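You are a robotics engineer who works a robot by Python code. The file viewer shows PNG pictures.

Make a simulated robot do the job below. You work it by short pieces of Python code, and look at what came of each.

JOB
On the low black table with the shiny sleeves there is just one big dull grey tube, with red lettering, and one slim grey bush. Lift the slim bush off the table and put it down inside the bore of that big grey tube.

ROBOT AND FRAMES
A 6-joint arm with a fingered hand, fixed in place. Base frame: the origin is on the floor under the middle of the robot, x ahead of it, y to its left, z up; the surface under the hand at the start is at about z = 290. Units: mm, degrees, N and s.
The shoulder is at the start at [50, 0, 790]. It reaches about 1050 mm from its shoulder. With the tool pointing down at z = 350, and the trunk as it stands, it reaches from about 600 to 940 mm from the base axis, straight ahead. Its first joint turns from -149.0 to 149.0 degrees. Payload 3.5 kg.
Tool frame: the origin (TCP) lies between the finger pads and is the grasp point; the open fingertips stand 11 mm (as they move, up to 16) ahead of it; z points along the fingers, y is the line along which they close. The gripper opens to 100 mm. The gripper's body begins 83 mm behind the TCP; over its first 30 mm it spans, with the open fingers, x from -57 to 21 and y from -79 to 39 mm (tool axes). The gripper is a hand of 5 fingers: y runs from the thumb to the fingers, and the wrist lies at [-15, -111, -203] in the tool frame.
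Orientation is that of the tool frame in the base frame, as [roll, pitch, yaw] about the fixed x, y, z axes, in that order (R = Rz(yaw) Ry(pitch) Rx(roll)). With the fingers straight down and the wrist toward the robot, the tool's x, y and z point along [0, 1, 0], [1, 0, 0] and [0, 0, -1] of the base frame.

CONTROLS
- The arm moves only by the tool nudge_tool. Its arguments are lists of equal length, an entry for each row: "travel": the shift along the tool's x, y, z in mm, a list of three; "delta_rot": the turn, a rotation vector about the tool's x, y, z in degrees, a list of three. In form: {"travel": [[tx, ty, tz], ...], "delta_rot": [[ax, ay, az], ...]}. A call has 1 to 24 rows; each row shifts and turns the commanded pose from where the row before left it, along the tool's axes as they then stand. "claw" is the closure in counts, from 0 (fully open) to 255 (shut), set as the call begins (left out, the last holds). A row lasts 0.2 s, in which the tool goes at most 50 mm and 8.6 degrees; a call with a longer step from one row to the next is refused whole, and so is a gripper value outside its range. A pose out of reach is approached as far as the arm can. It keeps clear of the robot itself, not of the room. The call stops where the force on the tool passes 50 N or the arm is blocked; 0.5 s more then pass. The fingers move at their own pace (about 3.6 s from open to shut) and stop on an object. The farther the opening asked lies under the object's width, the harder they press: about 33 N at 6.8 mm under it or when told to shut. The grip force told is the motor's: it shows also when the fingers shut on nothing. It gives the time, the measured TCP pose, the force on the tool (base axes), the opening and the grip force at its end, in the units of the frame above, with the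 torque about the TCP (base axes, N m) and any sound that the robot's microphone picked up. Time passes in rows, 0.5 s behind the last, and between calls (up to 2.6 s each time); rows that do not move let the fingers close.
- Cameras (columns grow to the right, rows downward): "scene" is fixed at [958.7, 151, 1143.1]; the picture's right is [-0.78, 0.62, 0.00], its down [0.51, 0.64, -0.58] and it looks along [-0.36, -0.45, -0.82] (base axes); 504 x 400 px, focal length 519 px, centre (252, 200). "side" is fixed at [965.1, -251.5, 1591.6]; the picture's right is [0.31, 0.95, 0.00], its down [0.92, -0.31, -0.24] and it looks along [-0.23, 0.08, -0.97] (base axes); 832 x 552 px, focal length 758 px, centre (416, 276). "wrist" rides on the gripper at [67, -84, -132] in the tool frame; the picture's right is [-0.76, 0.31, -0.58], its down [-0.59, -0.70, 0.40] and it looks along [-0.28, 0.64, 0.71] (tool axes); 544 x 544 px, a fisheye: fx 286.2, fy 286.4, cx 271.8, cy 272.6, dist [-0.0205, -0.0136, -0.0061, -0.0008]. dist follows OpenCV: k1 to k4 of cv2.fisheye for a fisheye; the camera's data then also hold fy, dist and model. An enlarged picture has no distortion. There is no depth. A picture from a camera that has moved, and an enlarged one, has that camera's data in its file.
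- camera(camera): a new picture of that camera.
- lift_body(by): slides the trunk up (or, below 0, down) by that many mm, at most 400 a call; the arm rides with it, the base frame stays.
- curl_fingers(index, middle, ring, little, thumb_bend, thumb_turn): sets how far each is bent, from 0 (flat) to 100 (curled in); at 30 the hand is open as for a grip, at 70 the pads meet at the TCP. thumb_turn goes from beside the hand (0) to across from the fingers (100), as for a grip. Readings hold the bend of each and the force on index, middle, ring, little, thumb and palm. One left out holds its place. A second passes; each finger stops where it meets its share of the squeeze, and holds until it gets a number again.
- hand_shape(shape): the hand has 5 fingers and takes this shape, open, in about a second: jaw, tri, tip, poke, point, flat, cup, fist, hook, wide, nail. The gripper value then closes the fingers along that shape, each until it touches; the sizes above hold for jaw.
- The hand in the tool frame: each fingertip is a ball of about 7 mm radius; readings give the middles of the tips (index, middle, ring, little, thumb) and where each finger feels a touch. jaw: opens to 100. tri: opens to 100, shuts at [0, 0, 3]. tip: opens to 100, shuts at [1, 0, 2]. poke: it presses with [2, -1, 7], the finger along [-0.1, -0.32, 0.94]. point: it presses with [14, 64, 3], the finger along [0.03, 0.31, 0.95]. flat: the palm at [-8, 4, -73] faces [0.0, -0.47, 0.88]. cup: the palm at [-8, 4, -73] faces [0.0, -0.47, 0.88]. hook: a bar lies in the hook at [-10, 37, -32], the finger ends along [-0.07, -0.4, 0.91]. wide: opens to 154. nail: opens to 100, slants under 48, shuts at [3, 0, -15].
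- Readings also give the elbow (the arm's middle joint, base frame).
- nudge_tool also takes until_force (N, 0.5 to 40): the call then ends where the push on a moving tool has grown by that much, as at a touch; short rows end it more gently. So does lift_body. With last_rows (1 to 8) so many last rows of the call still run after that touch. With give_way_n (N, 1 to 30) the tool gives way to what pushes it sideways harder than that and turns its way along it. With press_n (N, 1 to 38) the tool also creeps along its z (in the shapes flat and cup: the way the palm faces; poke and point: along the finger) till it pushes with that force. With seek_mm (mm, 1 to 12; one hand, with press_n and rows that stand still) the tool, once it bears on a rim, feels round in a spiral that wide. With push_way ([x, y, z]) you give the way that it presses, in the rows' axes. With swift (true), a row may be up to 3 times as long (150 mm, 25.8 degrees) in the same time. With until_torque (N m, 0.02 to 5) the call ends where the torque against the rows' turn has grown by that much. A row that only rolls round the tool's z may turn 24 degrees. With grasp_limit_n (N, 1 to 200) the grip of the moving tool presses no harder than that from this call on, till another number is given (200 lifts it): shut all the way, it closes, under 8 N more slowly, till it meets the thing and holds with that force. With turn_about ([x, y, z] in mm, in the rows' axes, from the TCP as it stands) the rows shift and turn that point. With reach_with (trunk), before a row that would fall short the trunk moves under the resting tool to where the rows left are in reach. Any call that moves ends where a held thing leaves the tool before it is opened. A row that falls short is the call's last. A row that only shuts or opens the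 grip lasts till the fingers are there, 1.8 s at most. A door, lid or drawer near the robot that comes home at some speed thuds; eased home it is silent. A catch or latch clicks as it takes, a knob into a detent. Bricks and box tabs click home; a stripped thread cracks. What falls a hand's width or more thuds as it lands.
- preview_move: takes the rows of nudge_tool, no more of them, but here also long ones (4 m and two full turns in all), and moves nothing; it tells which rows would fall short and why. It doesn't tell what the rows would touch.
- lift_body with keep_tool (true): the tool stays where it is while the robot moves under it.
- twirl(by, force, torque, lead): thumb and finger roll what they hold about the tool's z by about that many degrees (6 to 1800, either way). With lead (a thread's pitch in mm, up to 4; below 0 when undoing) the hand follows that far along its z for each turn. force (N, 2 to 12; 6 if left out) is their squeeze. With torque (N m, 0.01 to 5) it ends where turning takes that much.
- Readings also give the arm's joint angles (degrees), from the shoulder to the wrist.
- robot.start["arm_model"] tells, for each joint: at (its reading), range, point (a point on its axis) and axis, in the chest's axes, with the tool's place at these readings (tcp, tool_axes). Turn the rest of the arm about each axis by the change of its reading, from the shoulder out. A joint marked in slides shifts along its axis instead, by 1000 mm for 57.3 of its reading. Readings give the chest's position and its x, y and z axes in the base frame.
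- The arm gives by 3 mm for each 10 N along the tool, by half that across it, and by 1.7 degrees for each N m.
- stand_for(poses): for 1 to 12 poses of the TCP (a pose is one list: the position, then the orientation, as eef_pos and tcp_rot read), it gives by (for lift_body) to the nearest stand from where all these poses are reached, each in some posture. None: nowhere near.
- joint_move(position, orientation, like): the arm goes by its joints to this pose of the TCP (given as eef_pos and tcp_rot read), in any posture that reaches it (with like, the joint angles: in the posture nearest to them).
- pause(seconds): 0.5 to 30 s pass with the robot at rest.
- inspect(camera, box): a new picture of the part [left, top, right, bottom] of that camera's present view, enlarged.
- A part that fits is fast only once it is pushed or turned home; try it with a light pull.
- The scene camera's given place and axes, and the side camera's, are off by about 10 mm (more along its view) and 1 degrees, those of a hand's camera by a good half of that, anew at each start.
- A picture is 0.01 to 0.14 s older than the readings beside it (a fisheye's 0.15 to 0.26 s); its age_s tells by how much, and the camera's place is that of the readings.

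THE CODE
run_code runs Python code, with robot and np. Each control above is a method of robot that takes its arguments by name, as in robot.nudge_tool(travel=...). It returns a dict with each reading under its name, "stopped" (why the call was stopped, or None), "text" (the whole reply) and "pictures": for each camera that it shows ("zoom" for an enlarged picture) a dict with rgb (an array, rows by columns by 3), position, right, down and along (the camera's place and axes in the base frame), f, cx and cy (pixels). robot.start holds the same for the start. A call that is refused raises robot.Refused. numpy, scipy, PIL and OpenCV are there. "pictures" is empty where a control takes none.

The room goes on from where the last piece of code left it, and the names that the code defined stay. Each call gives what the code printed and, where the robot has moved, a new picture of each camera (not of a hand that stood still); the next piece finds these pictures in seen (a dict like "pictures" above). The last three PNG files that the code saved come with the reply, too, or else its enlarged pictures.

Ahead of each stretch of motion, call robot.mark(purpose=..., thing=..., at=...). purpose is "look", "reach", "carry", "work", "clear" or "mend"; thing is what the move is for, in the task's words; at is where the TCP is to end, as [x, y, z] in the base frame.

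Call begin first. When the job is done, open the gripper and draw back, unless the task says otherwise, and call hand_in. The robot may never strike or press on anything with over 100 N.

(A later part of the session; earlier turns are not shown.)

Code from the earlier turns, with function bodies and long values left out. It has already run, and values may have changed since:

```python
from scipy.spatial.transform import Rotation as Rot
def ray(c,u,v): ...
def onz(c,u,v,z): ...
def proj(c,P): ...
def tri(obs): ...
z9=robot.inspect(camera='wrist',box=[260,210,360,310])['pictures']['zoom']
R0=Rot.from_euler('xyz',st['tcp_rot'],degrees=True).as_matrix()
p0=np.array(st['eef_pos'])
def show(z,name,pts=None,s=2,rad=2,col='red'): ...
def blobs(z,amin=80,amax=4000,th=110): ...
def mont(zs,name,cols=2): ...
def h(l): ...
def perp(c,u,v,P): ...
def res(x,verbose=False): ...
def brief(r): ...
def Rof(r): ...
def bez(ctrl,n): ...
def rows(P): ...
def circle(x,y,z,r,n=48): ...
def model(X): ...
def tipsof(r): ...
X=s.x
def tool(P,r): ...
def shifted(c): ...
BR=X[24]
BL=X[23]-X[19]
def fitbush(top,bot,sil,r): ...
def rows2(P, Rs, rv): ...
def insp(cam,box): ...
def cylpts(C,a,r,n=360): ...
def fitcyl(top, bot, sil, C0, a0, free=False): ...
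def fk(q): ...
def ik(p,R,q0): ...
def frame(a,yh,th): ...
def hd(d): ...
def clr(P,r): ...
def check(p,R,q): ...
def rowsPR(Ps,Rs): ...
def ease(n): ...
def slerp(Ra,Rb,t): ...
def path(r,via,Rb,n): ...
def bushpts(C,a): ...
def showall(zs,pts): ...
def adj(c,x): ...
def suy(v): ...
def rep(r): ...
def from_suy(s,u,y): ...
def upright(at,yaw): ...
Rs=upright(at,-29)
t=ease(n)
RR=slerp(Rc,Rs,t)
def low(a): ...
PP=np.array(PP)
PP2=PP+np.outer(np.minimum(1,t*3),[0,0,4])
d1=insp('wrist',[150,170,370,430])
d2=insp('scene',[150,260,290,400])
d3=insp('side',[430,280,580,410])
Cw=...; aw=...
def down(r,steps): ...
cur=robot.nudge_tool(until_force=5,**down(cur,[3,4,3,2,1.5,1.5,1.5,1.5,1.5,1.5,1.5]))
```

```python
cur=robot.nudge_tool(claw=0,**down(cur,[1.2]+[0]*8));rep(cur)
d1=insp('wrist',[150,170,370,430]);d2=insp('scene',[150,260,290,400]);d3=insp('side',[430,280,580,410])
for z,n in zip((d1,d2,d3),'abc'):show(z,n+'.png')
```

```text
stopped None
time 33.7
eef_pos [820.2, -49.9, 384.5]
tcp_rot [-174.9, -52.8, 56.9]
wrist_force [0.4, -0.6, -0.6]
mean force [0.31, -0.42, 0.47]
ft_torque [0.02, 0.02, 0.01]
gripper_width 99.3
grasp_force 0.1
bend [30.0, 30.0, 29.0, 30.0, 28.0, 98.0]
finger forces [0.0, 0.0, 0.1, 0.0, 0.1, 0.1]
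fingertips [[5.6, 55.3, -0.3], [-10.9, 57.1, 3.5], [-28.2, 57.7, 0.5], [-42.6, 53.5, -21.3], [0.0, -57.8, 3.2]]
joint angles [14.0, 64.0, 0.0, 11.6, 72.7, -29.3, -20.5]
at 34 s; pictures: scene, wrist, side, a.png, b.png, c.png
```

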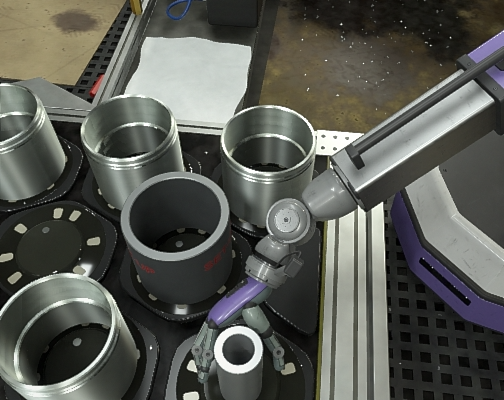

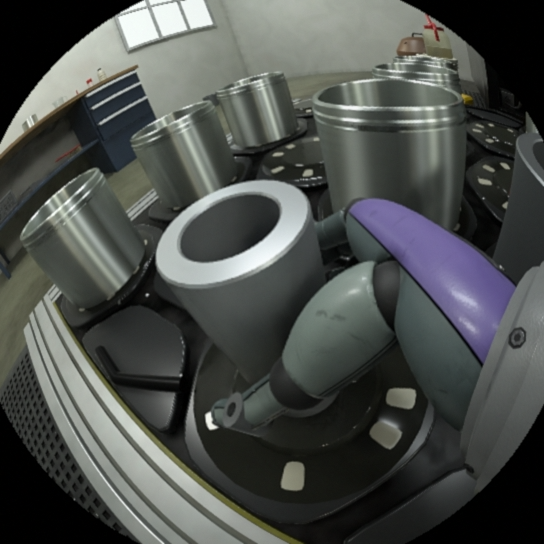

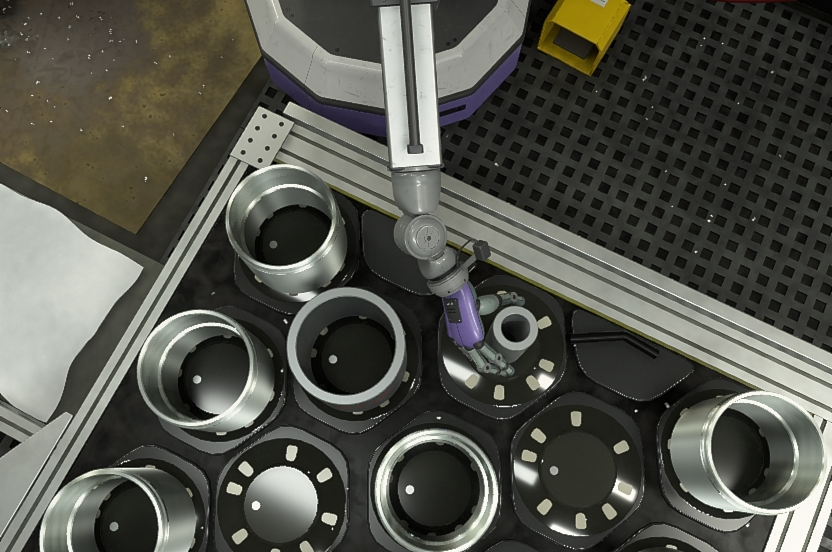

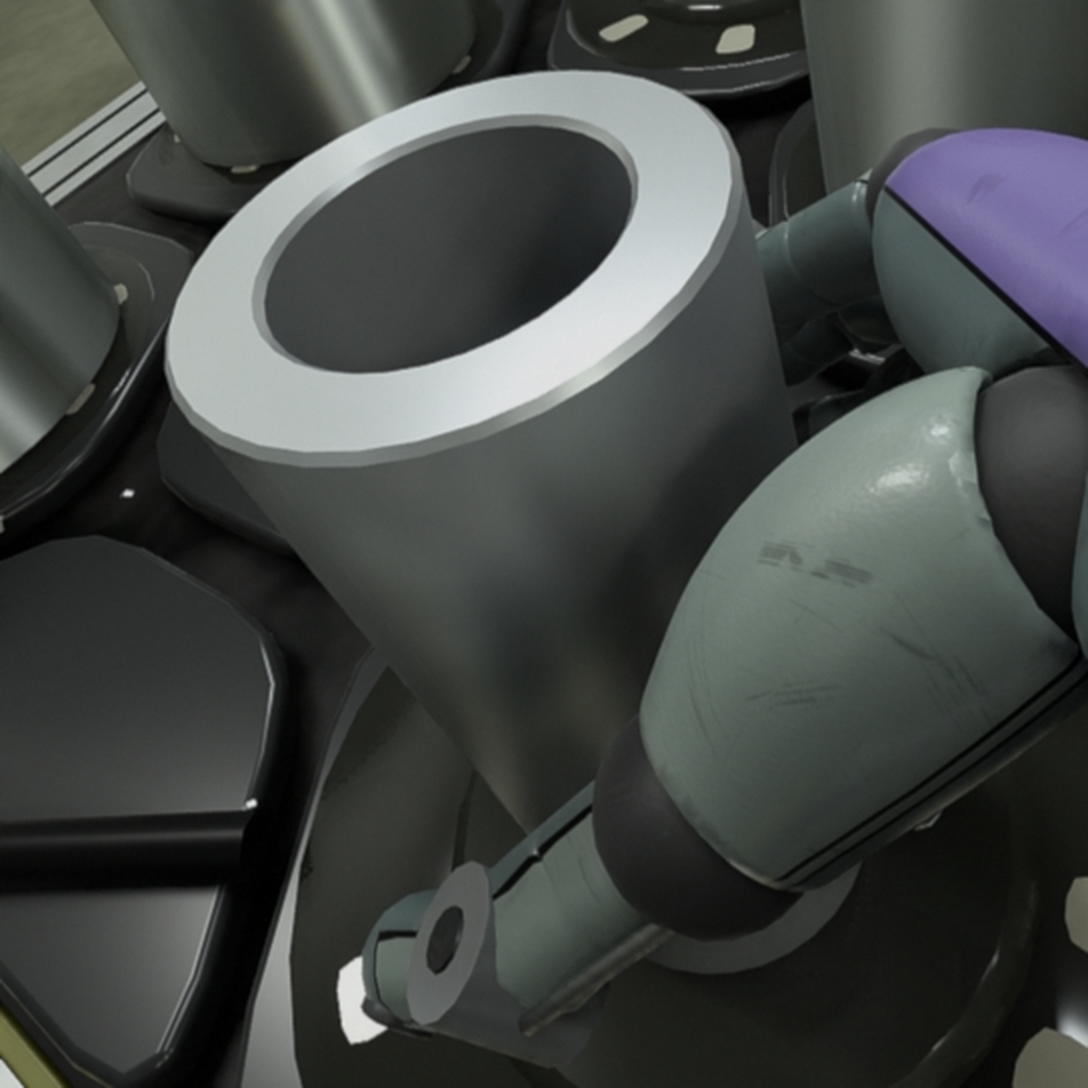

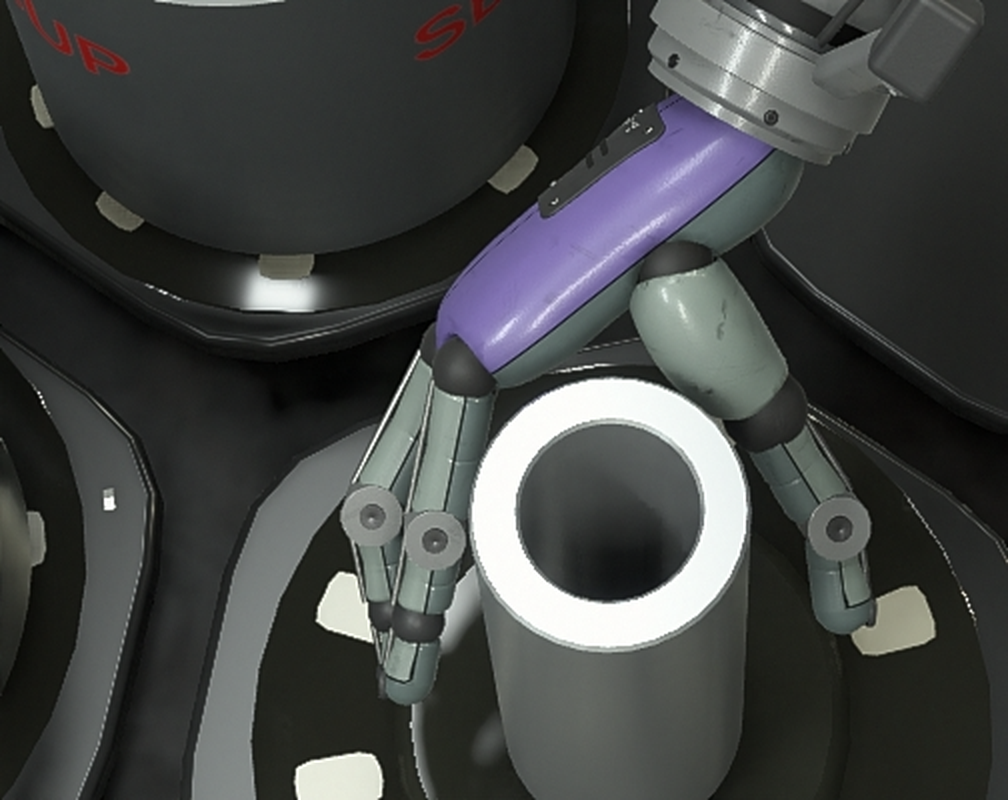

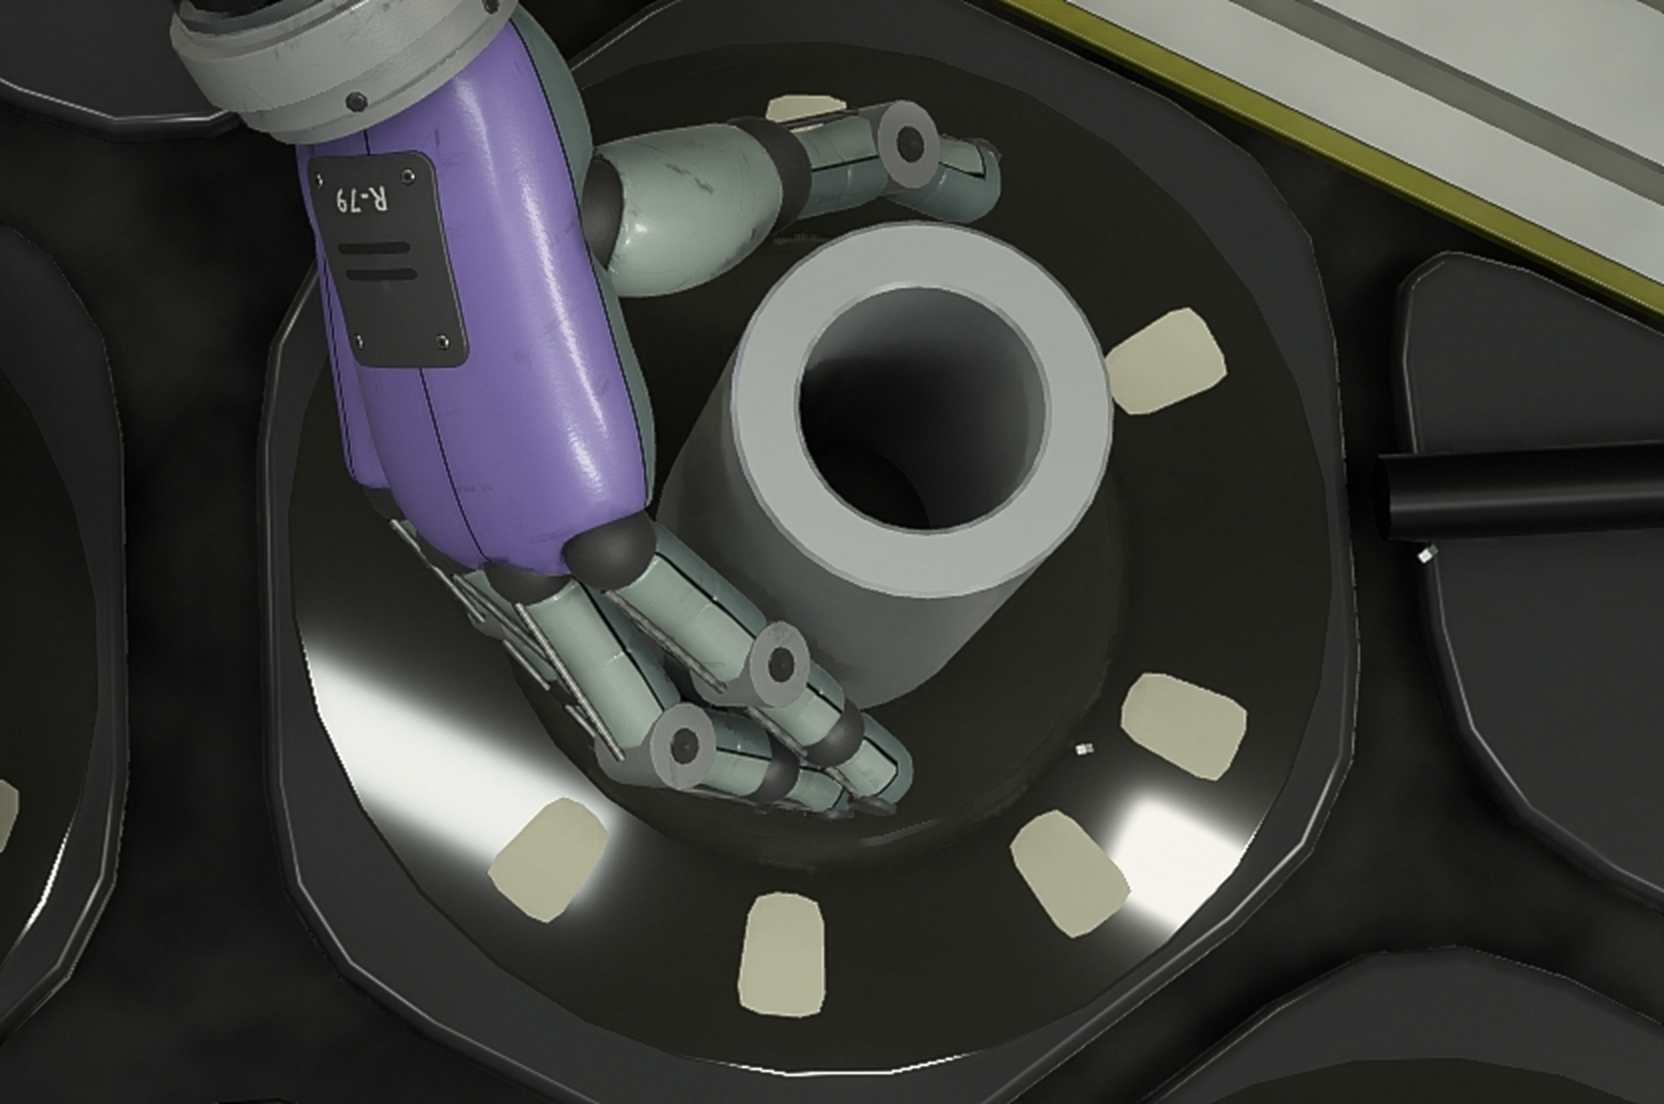

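```python
Cw,aw=fitcyl([(d1,h([(164,355),(365,123),(585,70),(742,180),(575,392),(330,467)]))],[(d1,h([(858,868),(712,974),(800,942)]))],[(d1,h([(240,484),(500,795),(757,245),(794,432)]))],[815,-53,375],[0,0,1])
Cf,af=fitcyl([(d2,h([(470,512),(750,512),(610,377),(610,654)])),(d3,h([(730,405),(1114,412),(920,219),(924,599)]))],[(d3,h([(900,697),(935,672)])),(d2,h([(742,735),(712,792),(502,740),(530,792)]))],[(d3,h([(675,472),(975,625)]))],[815,-53,375],[0,0,1])
print('wrist',tool(Cw,cur),'top',tool(Cw+aw*BL/2,cur),'fixed',tool(Cf,cur),'top',tool(Cf+af*BL/2,cur))
for n,i,a,b in(('thumb',4,(965,187),(840,603)),('index',0,(880,772),(410,678))):
    P,e=tri([(adj(d3,X),a[0]/2,a[1]/2),(adj(d2,X),b[0]/2,b[1]/2)]);print(n,tool(P,cur),cur['fingertips'][i],e)
L={}
for n,a,b in(('thIP',(910,145),(840,528)),('idxPIP',(781,664),(436,540)),('midPIP',(685,747),(372,516)),('idxMCP',(608,545),(465,366)),('thMCP',(760,175),(765,408))):
    P,e=tri([(adj(d3,X),a[0]/2,a[1]/2),(adj(d2,X),b[0]/2,b[1]/2)]);print(n,tool(P,cur),e);L[n]=P
print('thIP in wrist, offset true-minus-ray, tool axes',(perp(adj(d1,X),445/2,938/2,L['thIP'])@Rof(cur)).round(1))
print('idxPIP',(perp(adj(z9,X),461/2,252/2,p0+R0@tool(L['idxPIP'],cur))@R0).round(1))
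```

```text
C [814.6 -52.1 376.8] a [-0.007 -0.001  1.   ] r,L 34.5 160.9 top [814.  -52.2 457.3] bot [815.2 -52.1 296.4] 
res [ 0.1  0.2  0.   0.   0.   0.2  0.1  0.4  0.2  0.1 -0.5 -0.  -0.1]
C [815.3 -53.1 374.3] a [-0. -0.  1.] r,L 34.5 160.9 top [815.3 -53.2 454.8] bot [815.4 -53.1 293.9] 
res [ 0.2  0.3  0.1  0.3  0.1  0.2  0.2  0.3  0.   0.3  0.6  0.3  0.9  0.2
 -1.  -1.1]
wrist [-9.1 -3.4  1. ] top [ 54.8  -8.2 -47.7] fixed [-11.3  -2.1   2.1] top [ 52.7  -6.5 -46.4]
thumb [ -0.8 -61.    4. ] [0.0, -57.8, 3.2] [0.2, 0.2]
index [ 4.  53.2  3.1] [5.6, 55.3, -0.3] [0.3, 0.3]
thIP [  5.9 -63.6 -17.8] [0.2, 0.2]
idxPIP [ 13.8  39.9 -34.6] [0.1, 0.1]
midPIP [ -4.9  57.2 -37.9] [0.2, 0.2]
idxMCP [  8.7  26.4 -76.4] [0.4, 0.4]
thMCP [  4.  -49.2 -51.7] [0.1, 0.1]
thIP in wrist, offset true-minus-ray, tool axes [-1.   1.2 -0.8]
idxPIP [-1.8 -2.4  2.4]
at 34 s; pictures: none, as the robot has not moved
```

```python
bias=np.array([-1,3.3,-1])
segs=[((10,28,-79),(8,41.5,-37),9),((8,41.5,-37),(5.6,55.3,-.3),8),((-10,35,-79),(-11,59,-40),9),((-11,59,-40),(-11,57,3.5),8),((-30,32,-80),(-29,46,-38),9),((-29,46,-38),(-28,57.7,.5),8),
((-49,22,-87),(-46.6,37,-52),8),((-46.6,37,-52),(-43,53.5,-21),8),((0,-25,-90),(2,-46,-53),15),((2,-46,-53),(0,-61,-20),9),((0,-61,-20),(0,-58,3),8),((12,10,-85),(-45,10,-85),13),((12,25,-78),(-45,20,-80),12)]
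HP=np.concatenate([np.c_[np.linspace(a,b,10),np.full(10,r)] for a,b,r in segs])
def gap(p,R,top):
    W=HP[:,:3]@R.T+p
    dh=np.linalg.norm(W[:,:2]-top[:2],axis=1)-BR;dv=W[:,2]-top[2]
    d=np.where((dh>0)|(dv>0),np.hypot(np.maximum(dh,0),np.maximum(dv,0)),np.maximum(dh,dv))-HP[:,3]
    return d[:80].min().round(1),d[80:110].min().round(1),d[110:].min().round(1)
Rc=Rof(cur);pc=np.array(cur['eef_pos'])
at2=np.array([0,-np.sin(np.radians(3.5)),-np.cos(np.radians(3.5))])
Rt=upright(at2,-24)
top_t=np.array([-1.3,-0.5,0])+at2*25.5   # true, tool frame
topA=Cw+aw*BL/2+Rc@bias; topB=np.array([814.5,-54.5,457])+Rt@bias
Pt=topB-Rt@top_t
n=14;t=ease(n);RR=slerp(Rc,Rt,t)
PP=pc+np.outer(t,Pt-pc)+np.outer(np.sin(np.pi*t),4*np.array(hd(-26)))
q=np.array(cur['joint angles']);G=[]
for k,p,R in zip(t,PP,RR):
    G.append(gap(p,R,topA+(topB-topA)*k));print(p.round(1),G[-1])
rw=rowsPR(PP,RR);pv=robot.preview_move(**rw)['text'];print(pv)
if np.min(G[1:])>2 and pv.startswith('every row'):
    robot.mark(purpose='reach',thing='slim grey bush',at=Pt.round(0).tolist())
    cur=robot.nudge_tool(**rw);rep(cur)
    e1=insp('wrist',[150,230,340,420]);e2=insp('scene',[170,280,290,400]);show(e1,'a.png');show(e2,'b.png',proj(adj(e2,X),np.r_[bushpts(Cf,af),tipsof(cur)]))
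```

```text
[820.2 -49.9 384.5] (np.float64(4.2), np.float64(5.8), np.float64(8.5))
[820.3 -50.  385.1] (np.float64(4.2), np.float64(5.5), np.float64(7.9))
[820.7 -50.5 386.9] (np.float64(4.4), np.float64(4.5), np.float64(6.2))
[821.2 -51.1 389.7] (np.float64(4.5), np.float64(2.8), np.float64(3.3))
[821.8 -52.  393.5] (np.float64(4.5), np.float64(0.5), np.float64(0.7))
[822.4 -52.9 398. ] (np.float64(3.9), np.float64(-2.6), np.float64(2.7))
[822.8 -53.8 403.1] (np.float64(2.4), np.float64(-6.0), np.float64(5.9))
[822.8 -54.6 408.4] (np.float64(1.8), np.float64(-6.6), np.float64(10.4))
[822.3 -55.2 413.7] (np.float64(2.1), np.float64(-4.0), np.float64(15.8))
[821.5 -55.5 418.7] (np.float64(2.6), np.float64(1.3), np.float64(21.8))
[820.5 -55.7 423.3] (np.float64(3.1), np.float64(5.7), np.float64(27.7))
[819.6 -55.7 427.1] (np.float64(3.3), np.float64(8.3), np.float64(32.9))
[818.8 -55.8 429.9] (np.float64(4.0), np.float64(10.3), np.float64(36.8))
[818.3 -55.8 431.7] (np.float64(4.6), np.float64(11.6), np.float64(38.4))
[818.1 -55.8 432.3] (np.float64(4.8), np.float64(12.0), np.float64(38.8))
every row is in reach
fingertips at the last pose, as now bent (base frame): [[870.0, -72.0, 428.0], [864.0, -89.0, 424.0], [859.0, -105.0, 426.0], [849.0, -117.0, 449.0], [764.0, -32.0, 431.0]]
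at 34 s; pictures: scene, wrist, side
```

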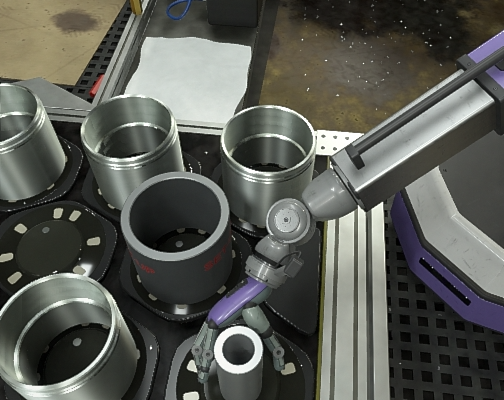

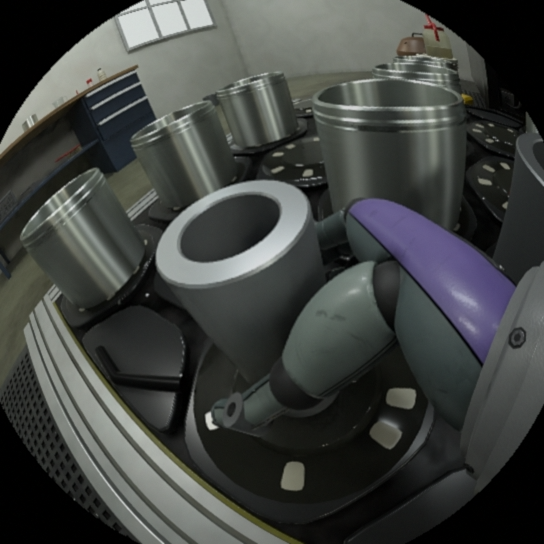

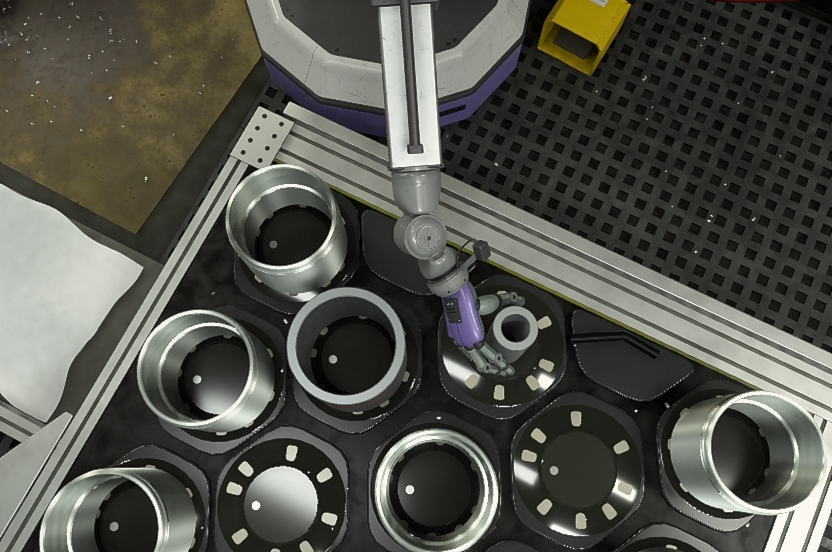

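```python
uh=np.array(hd(63));yh=np.array(hd(-27))
ctrl=np.array([pc,pc+[0,0,65]-22*uh+2*yh,Pt+[0,0,14]+2*yh,Pt])
tt=t[:,None];PP=(1-tt)**3*ctrl[0]+3*tt*(1-tt)**2*ctrl[1]+3*tt**2*(1-tt)*ctrl[2]+tt**3*ctrl[3]
tr_=t**1.4;RR=slerp(Rc,Rt,tr_);G=[]
for k,p,R in zip(tr_,PP,RR):
    G.append(gap(p,R,topA+(topB-topA)*k));print(p.round(1),np.array(G[-1]))
rw=rowsPR(PP,RR);print(np.linalg.norm(rw['delta_rot'],axis=1).max())
if np.min(G)>4:
    robot.mark(purpose='reach',thing='slim grey bush',at=Pt.round(0).tolist())
    cur=robot.nudge_tool(**rw);rep(cur)
    e1=insp('wrist',[150,230,340,420]);e2=insp('scene',[170,280,290,400]);show(e1,'a.png');show(e2,'b.png',proj(adj(e2,X),np.r_[bushpts(Cf,af),tipsof(cur)]))
```

```text
[820.2 -49.9 384.5] [4.2 5.8 8.5]
[819.9 -50.7 386.9] [4.6 6.2 9.2]
[819.1 -52.7 393.7] [ 5.6  7.1 10.7]
[818.1 -55.5 403.4] [ 6.8  8.1 13.5]
[817.1 -58.2 414.3] [ 7.8  8.5 18.9]
[816.5 -60.2 424.6] [ 8.   9.7 26.2]
[816.4 -61.1 432.7] [ 8.8 13.1 32.6]
[816.8 -60.9 438. ] [ 9.  13.1 37.2]
[817.3 -59.9 440.3] [ 8.9 13.2 40. ]
[817.9 -58.6 440.3] [ 8.3 13.5 41.4]
[818.3 -57.4 438.6] [ 7.3 13.9 41.7]
[818.4 -56.5 436.4] [ 6.3 13.3 41.4]
[818.3 -56.  434.3] [ 5.4 12.6 40.8]
[818.2 -55.8 432.8] [ 5.  12.2 39.5]
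[818.1 -55.8 432.3] [ 4.8 12.  38.8]
6.708304563002488
stopped None
time 37.2
eef_pos [817.8, -55.3, 430.9]
tcp_rot [-176.3, 0.1, 65.9]
wrist_force [0.2, -0.2, 0.1]
ft_torque [0.01, -0.01, 0.03]
gripper_width 99.5
grasp_force 0.0
bend [30.0, 30.0, 29.0, 30.0, 28.0, 98.0]
finger forces [0.1, 0.0, 0.0, 0.1, 0.1, 0.0]
fingertips [[5.6, 55.3, -0.3], [-10.9, 57.1, 3.5], [-27.8, 57.6, -0.3], [-42.6, 53.5, -21.3], [0.0, -57.8, 3.2]]
joint angles [2.5, 76.8, 0.0, 12.0, -16.3, -46.5, 29.7]
at 37 s; pictures: scene, wrist, side, a.png, b.png
```

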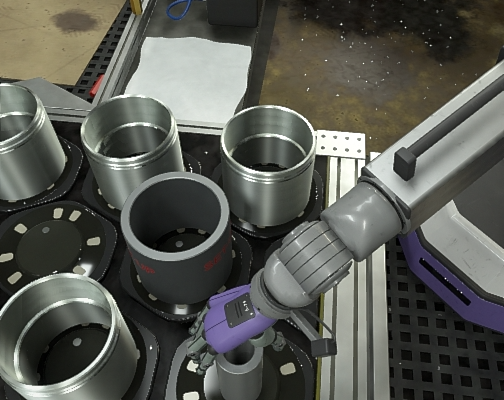

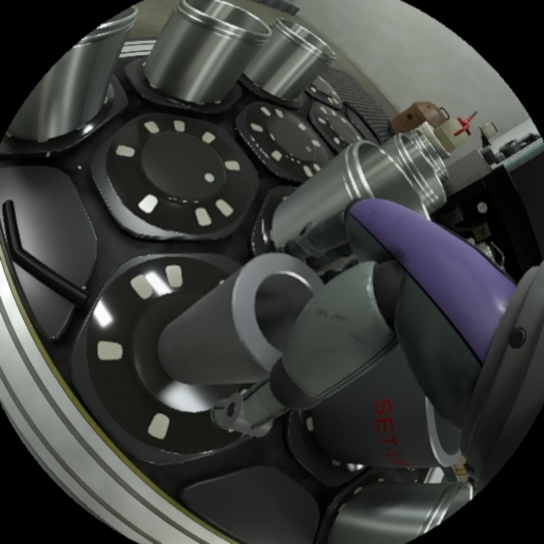

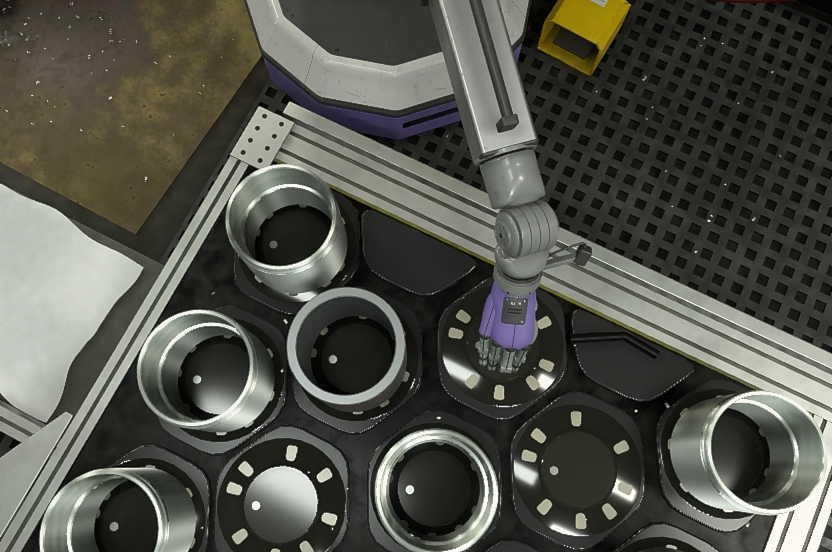

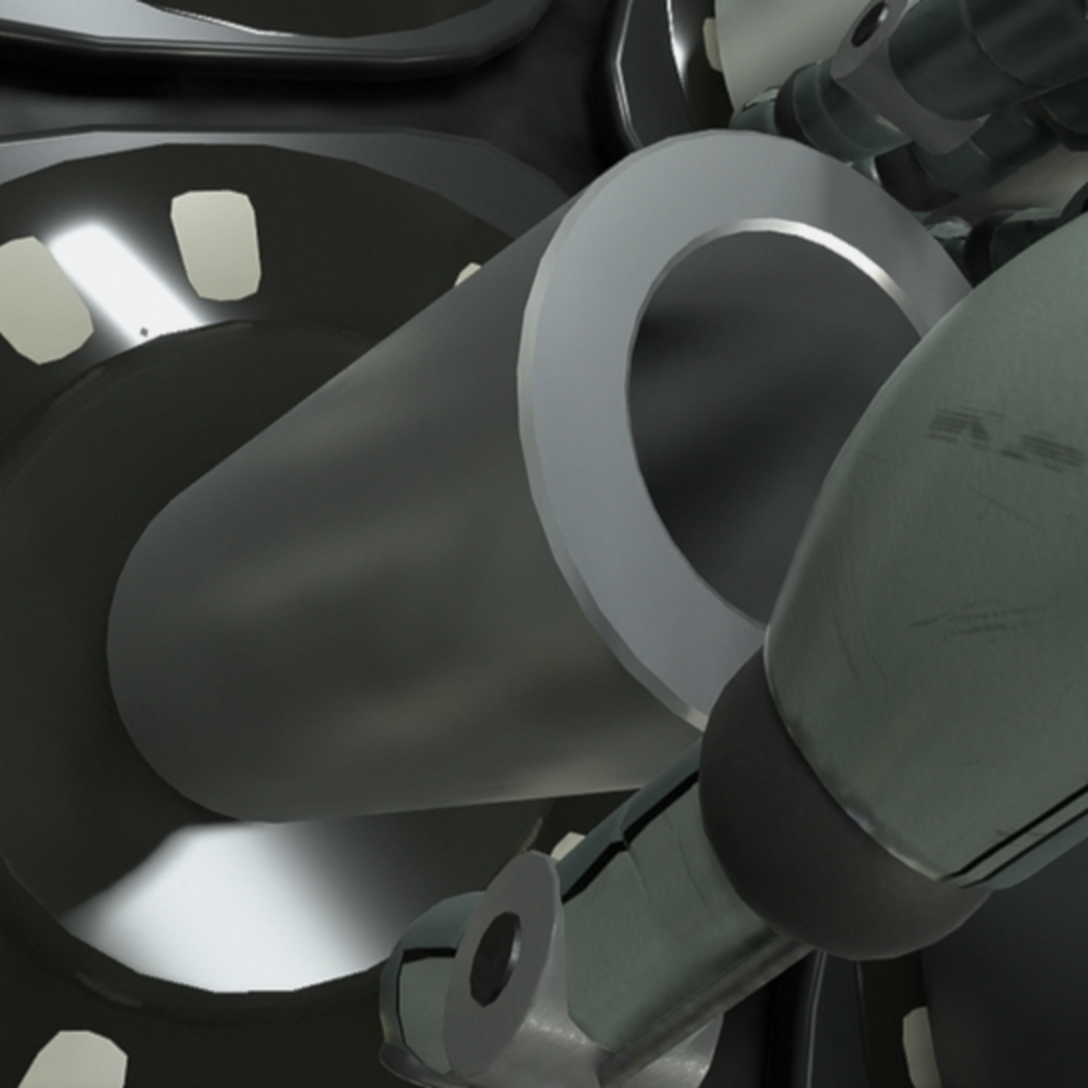

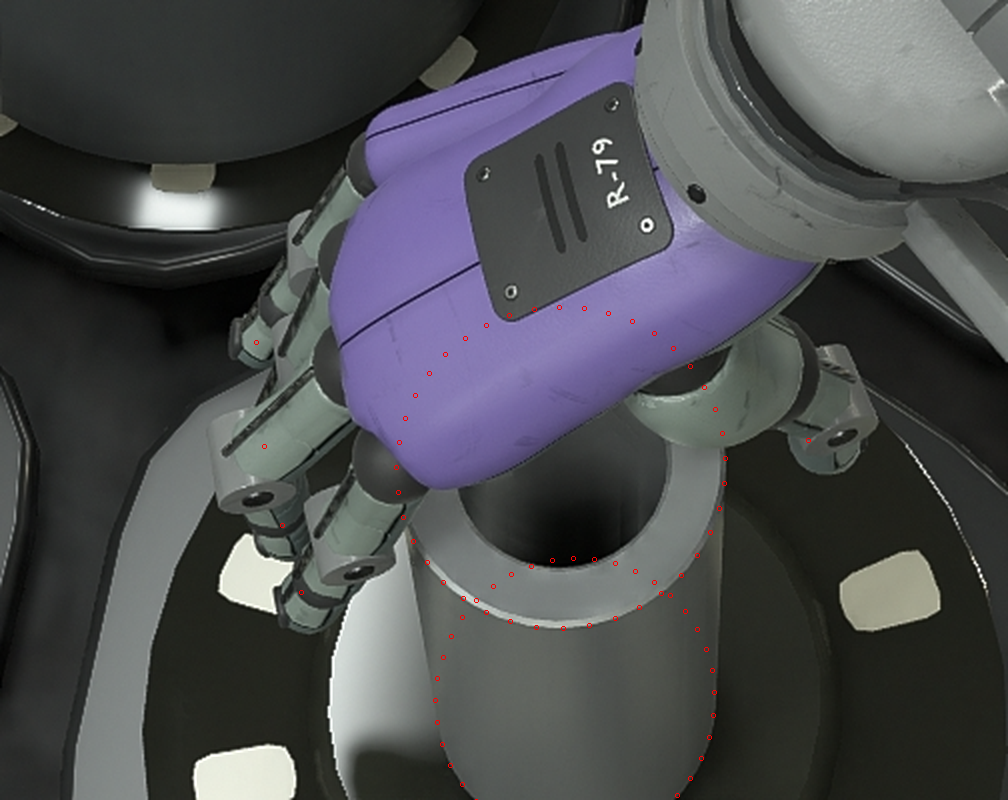

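```python
Cw,aw=fitcyl([(e1,h([(516,390),(718,128),(590,185),(585,615),(685,720),(900,205),(958,270)]))],[(e1,h([(106,645),(265,823),(145,757),(145,532)]))],[(e1,h([(250,446),(520,237),(400,812),(620,790)]))],[815,-53,375],[0,0,1])
def inhand(Cw,aw,r):
    T=tool(Cw+aw*BL/2,r)+bias;a=aw@Rof(r);print('top(true)',T.round(1),'at tips',(T+a*(3.5-T[2])/a[2]).round(1),'axis',a.round(3));return T,a
inhand(Cw,aw,cur)
e3=insp('side',[460,285,570,395])
show(e3,'c.png',proj(adj(e3,X),np.r_[bushpts(Cf,af),tipsof(cur)]))
```

```text
C [814.  -52.9 377. ] a [ 0.003 -0.001  1.   ] r,L 34.5 160.9 top [814.3 -53.1 457.5] bot [813.8 -52.8 296.6] 
res [ 0.   0.2  0.   0.   0.   0.1  0.   0.3  0.1  0.2  0.1 -0.5 -0.1 -0.1
  0. ]
top(true) [ -0.4  -2.5 -27.3] at tips [-0.3 -0.6  3.5] axis [-0.002 -0.061 -0.998]
at 37 s; pictures: c.png
```

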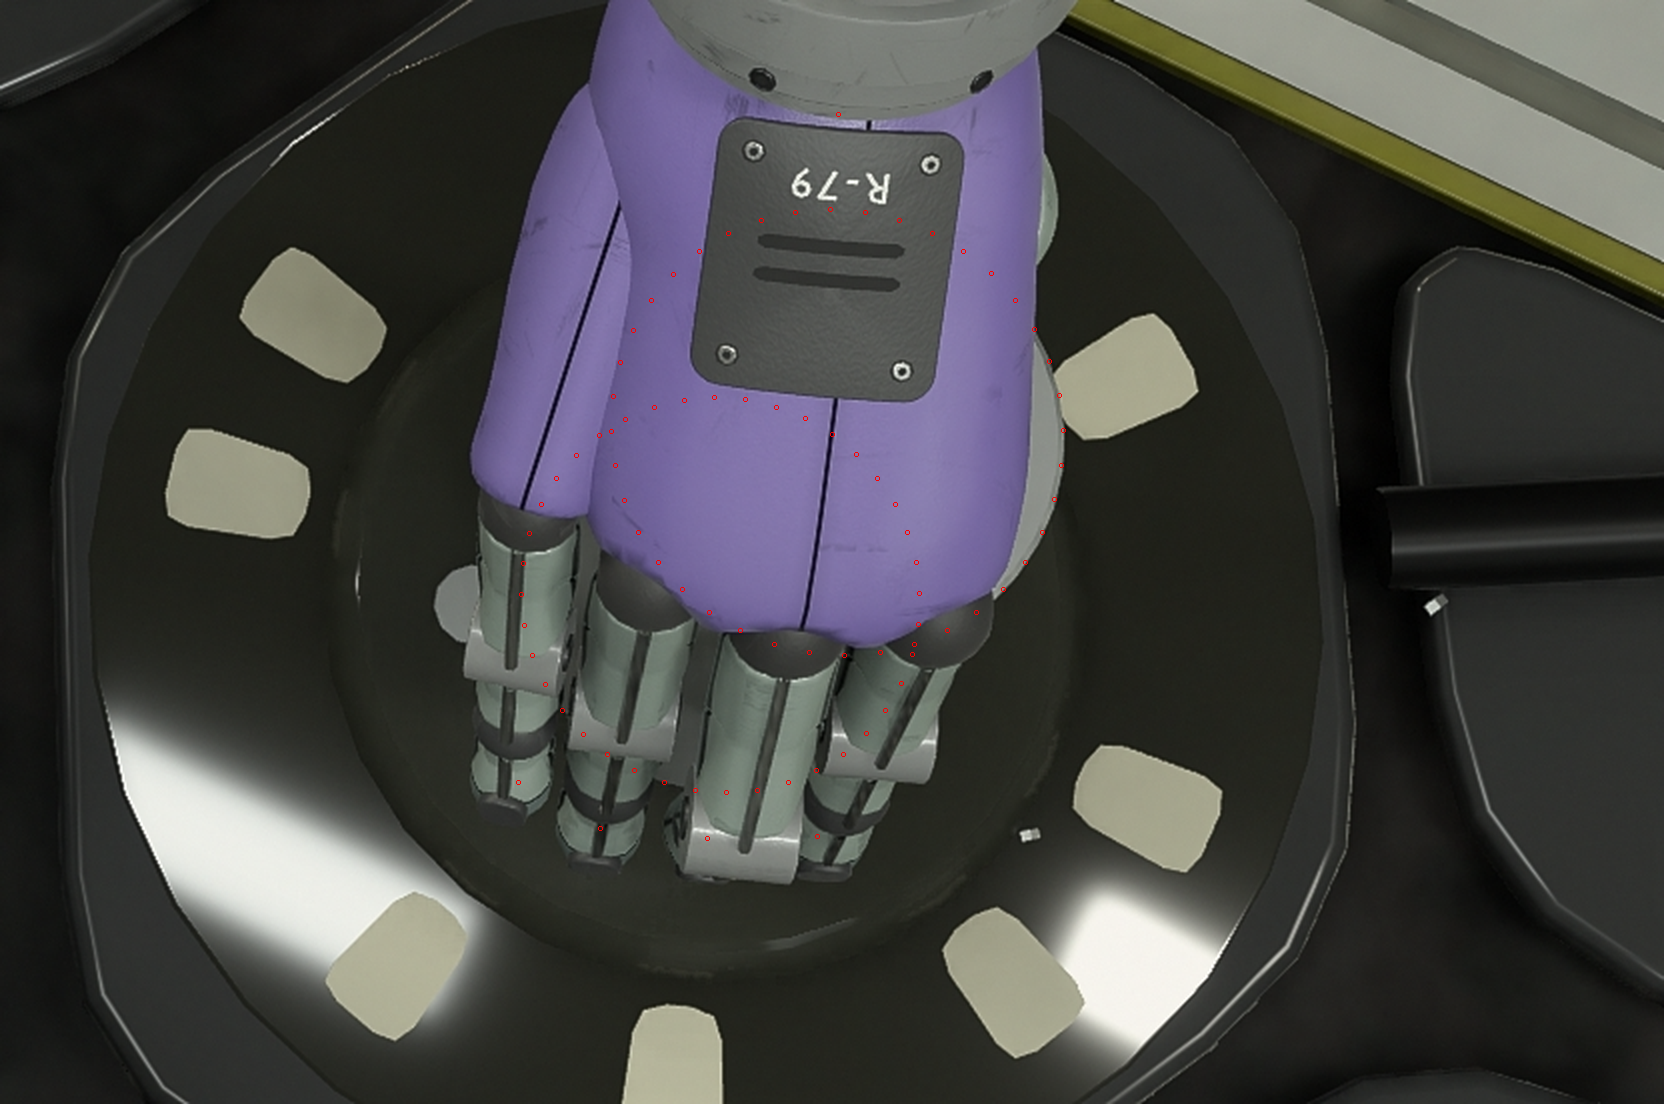

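```python
cur=robot.nudge_tool(travel=[[1.0,0,0]]+[[0,0,0]]*14,delta_rot=[[0,0,0]]*15,claw=255);rep(cur)
f1=insp('wrist',[150,230,340,420]);mont([e1,f1],'m1.png');show(f1,'a.png')
```

```text
stopped None
time 40.2
eef_pos [817.0, -53.9, 431.3]
tcp_rot [-176.1, 0.1, 65.8]
wrist_force [-1.6, 0.7, 1.7]
mean force [-0.38, 0.09, 0.11]
ft_torque [0.06, 0.1, -0.03]
gripper_width 57.7
grasp_force 32.5
bend [44.0, 46.0, 47.0, 47.0, 48.0, 100.0]
finger forces [15.7, 14.4, 0.0, 0.0, 31.4, 0.0]
fingertips [[5.3, 41.4, 3.2], [-11.1, 36.9, 3.8], [-27.7, 36.4, 0.3], [-43.4, 37.3, -14.1], [0.0, -33.6, 2.8]]
touch [[8.0, 34.6, -20.8], [-10.3, 32.8, 3.5], None, None, [-0.2, -28.6, 3.4]]
joint angles [2.4, 76.9, 0.0, 12.1, -16.2, -46.8, 29.7]
at 40 s; pictures: scene, wrist, side, m1.png, a.png
```

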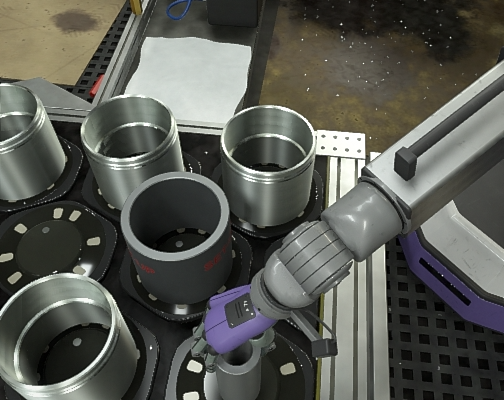

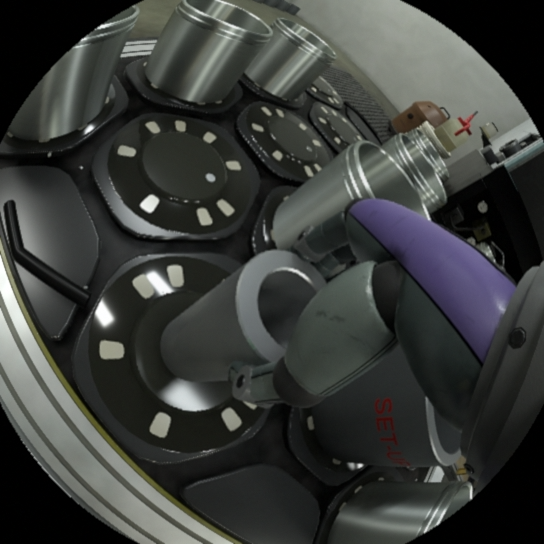

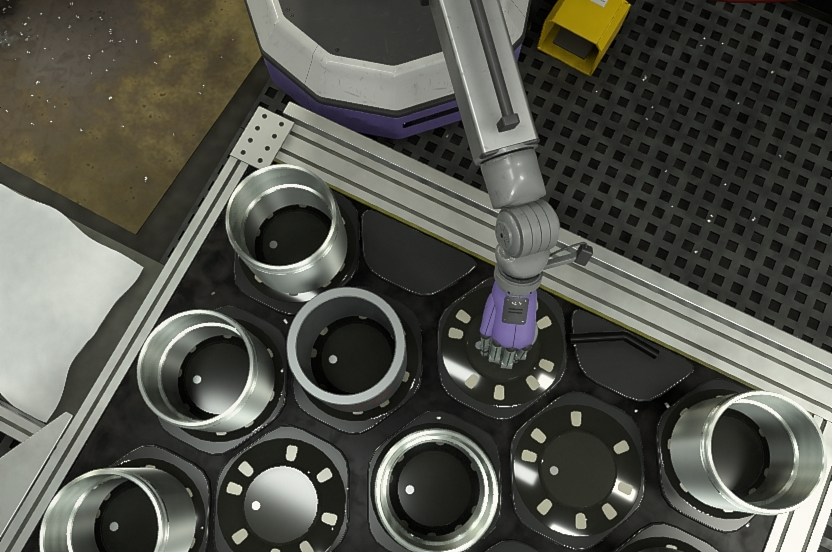

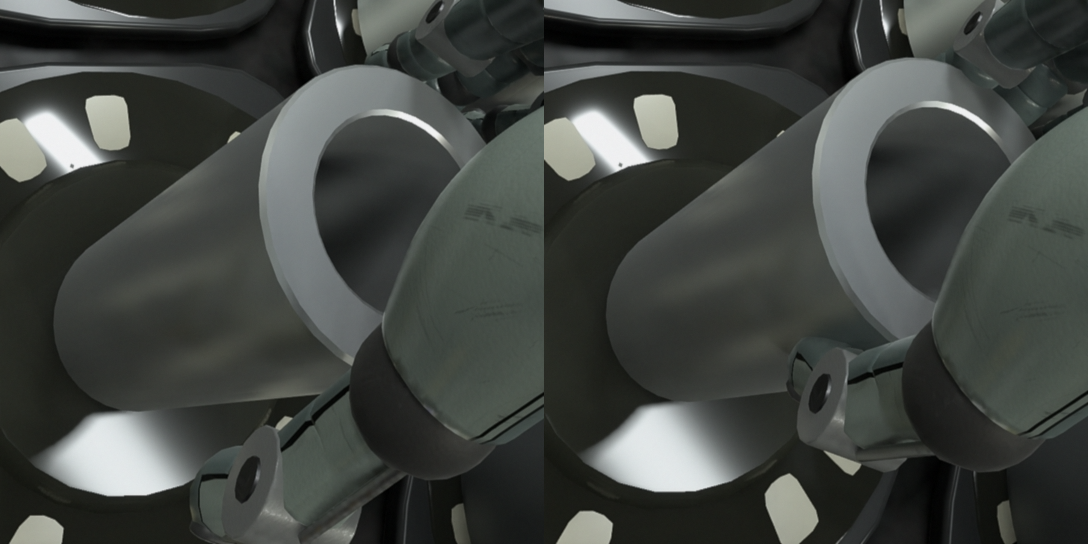

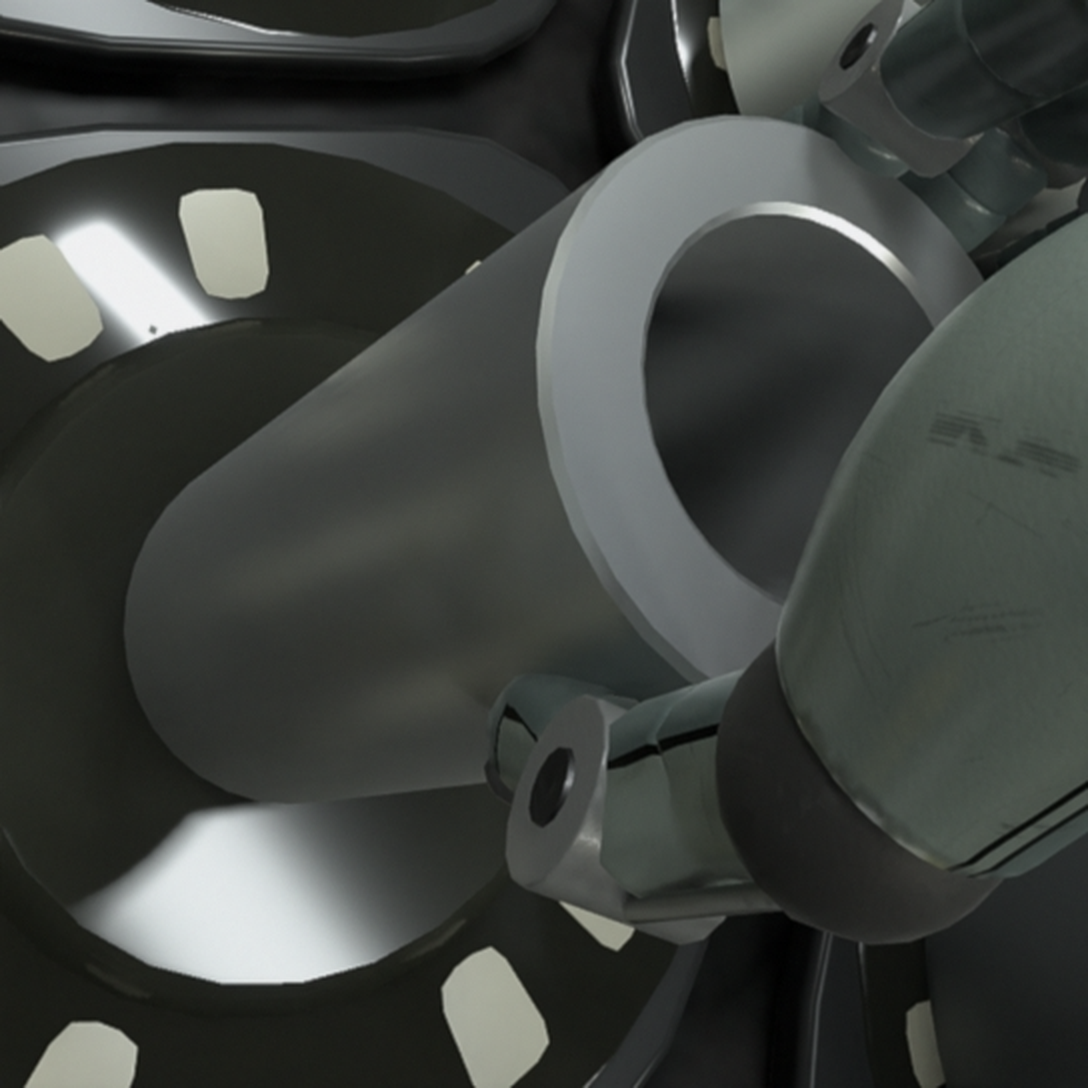

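```python
from scipy.ndimage import map_coordinates,gaussian_filter
def track(z,seedsTop,seedsBot,w=14):
    g=gaussian_filter(z['rgb'].astype(float).mean(2),0.8);out=[]
    for seeds in(seedsTop,seedsBot):
        l=[]
        for (u,v),d in seeds:
            d=np.array(d,float);d/=np.linalg.norm(d);s=np.arange(-w,w,0.25)
            pr=map_coordinates(g,[v-.5+s*d[1],u-.5+s*d[0]],order=1);gr=np.gradient(pr)
            k=np.argmax(gr>0.45*gr.max())
            while k+1<len(gr) and gr[k+1]>gr[k]:k+=1
            l.append((u+s[k]*d[0],v+s[k]*d[1]))
        out.append(l)
    return out
sT=[((268,182),(1,0)),((368,57),(0,1)),((320,73),(.6,.8)),((300,295),(.85,-.5)),((277,245),(1,-.3))]
sB=[((62,312),(1,0)),((82,368),(.8,-.6)),((80,260),(.8,.6)),((105,389),(.5,-.8))]
def measure(z,r):
    a,b=track(z,sT,sB);print(np.round(a+b,1).tolist())
    Cw,aw=fitcyl([(z,a)],[(z,b)],[],np.array(r['eef_pos'])+[-1,0,-54],[0,0,1]);inhand(Cw,aw,r);return Cw,aw
measure(f1,cur);g2=cur
robot.mark(purpose='carry',thing='slim grey bush',at=[756,-303,432])
cur=robot.nudge_tool(**down(cur,[-1.5,-2,-2,-1.5]));rep(cur)
f2=insp('wrist',[150,230,340,420]);measure(f2,cur)
mont([f1,f2],'m1.png')
```

```text
[[268.0, 182.0], [368.0, 56.8], [319.1, 71.8], [302.2, 293.7], [278.9, 244.4], [61.0, 312.0], [80.4, 369.2], [79.2, 259.4], [104.2, 390.3]]
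C [817.3 -54.5 375.9] a [ 0.002 -0.003  1.   ] r,L 34.5 160.9 top [817.4 -54.8 456.4] bot [817.1 -54.3 295.5] 
res [0.  0.1 0.1 0.  0.  0.2 0.1 0.2 0.1]
top(true) [ -1.7   2.3 -26.1] at tips [-1.6  4.2  3.5] axis [-0.003 -0.065 -0.998]
stopped None
time 41.4
eef_pos [817.8, -53.5, 434.7]
tcp_rot [-176.2, 0.1, 65.9]
wrist_force [0.6, 0.9, -9.2]
ft_torque [0.02, 0.0, 0.0]
gripper_width 54.8
grasp_force 33.4
bend [44.0, 46.0, 47.0, 48.0, 52.0, 100.0]
finger forces [15.3, 14.3, 0.0, 0.0, 29.6, 0.1]
fingertips [[5.3, 41.4, 3.2], [-11.1, 36.9, 3.8], [-27.7, 36.4, 0.3], [-41.6, 37.0, -13.2], [0.7, -34.7, 4.3]]
touch [[7.9, 32.7, -20.6], [-9.5, 33.3, 5.4], None, None, [-0.5, -28.9, 3.3]]
joint angles [2.4, 77.2, 0.0, 12.0, -16.2, -46.9, 29.7]
[[262.8, 182.0], [368.0, 60.8], [319.8, 72.8], [295.7, 297.5], [272.9, 246.2], [59.8, 312.0], [81.8, 368.2], [76.4, 257.3], [106.1, 387.3]]
C [818.  -54.  378.1] a [-0.014 -0.004  1.   ] r,L 34.5 160.9 top [816.9 -54.4 458.6] bot [819.2 -53.7 297.7] 
res [0.1 0.  0.  0.1 0.1 0.2 0.  0.1 0. ]
top(true) [ -2.2   1.2 -24.8] at tips [-1.9  3.4  3.5] axis [-0.011 -0.078 -0.997]
at 41 s; pictures: scene, wrist, side, m1.png
```

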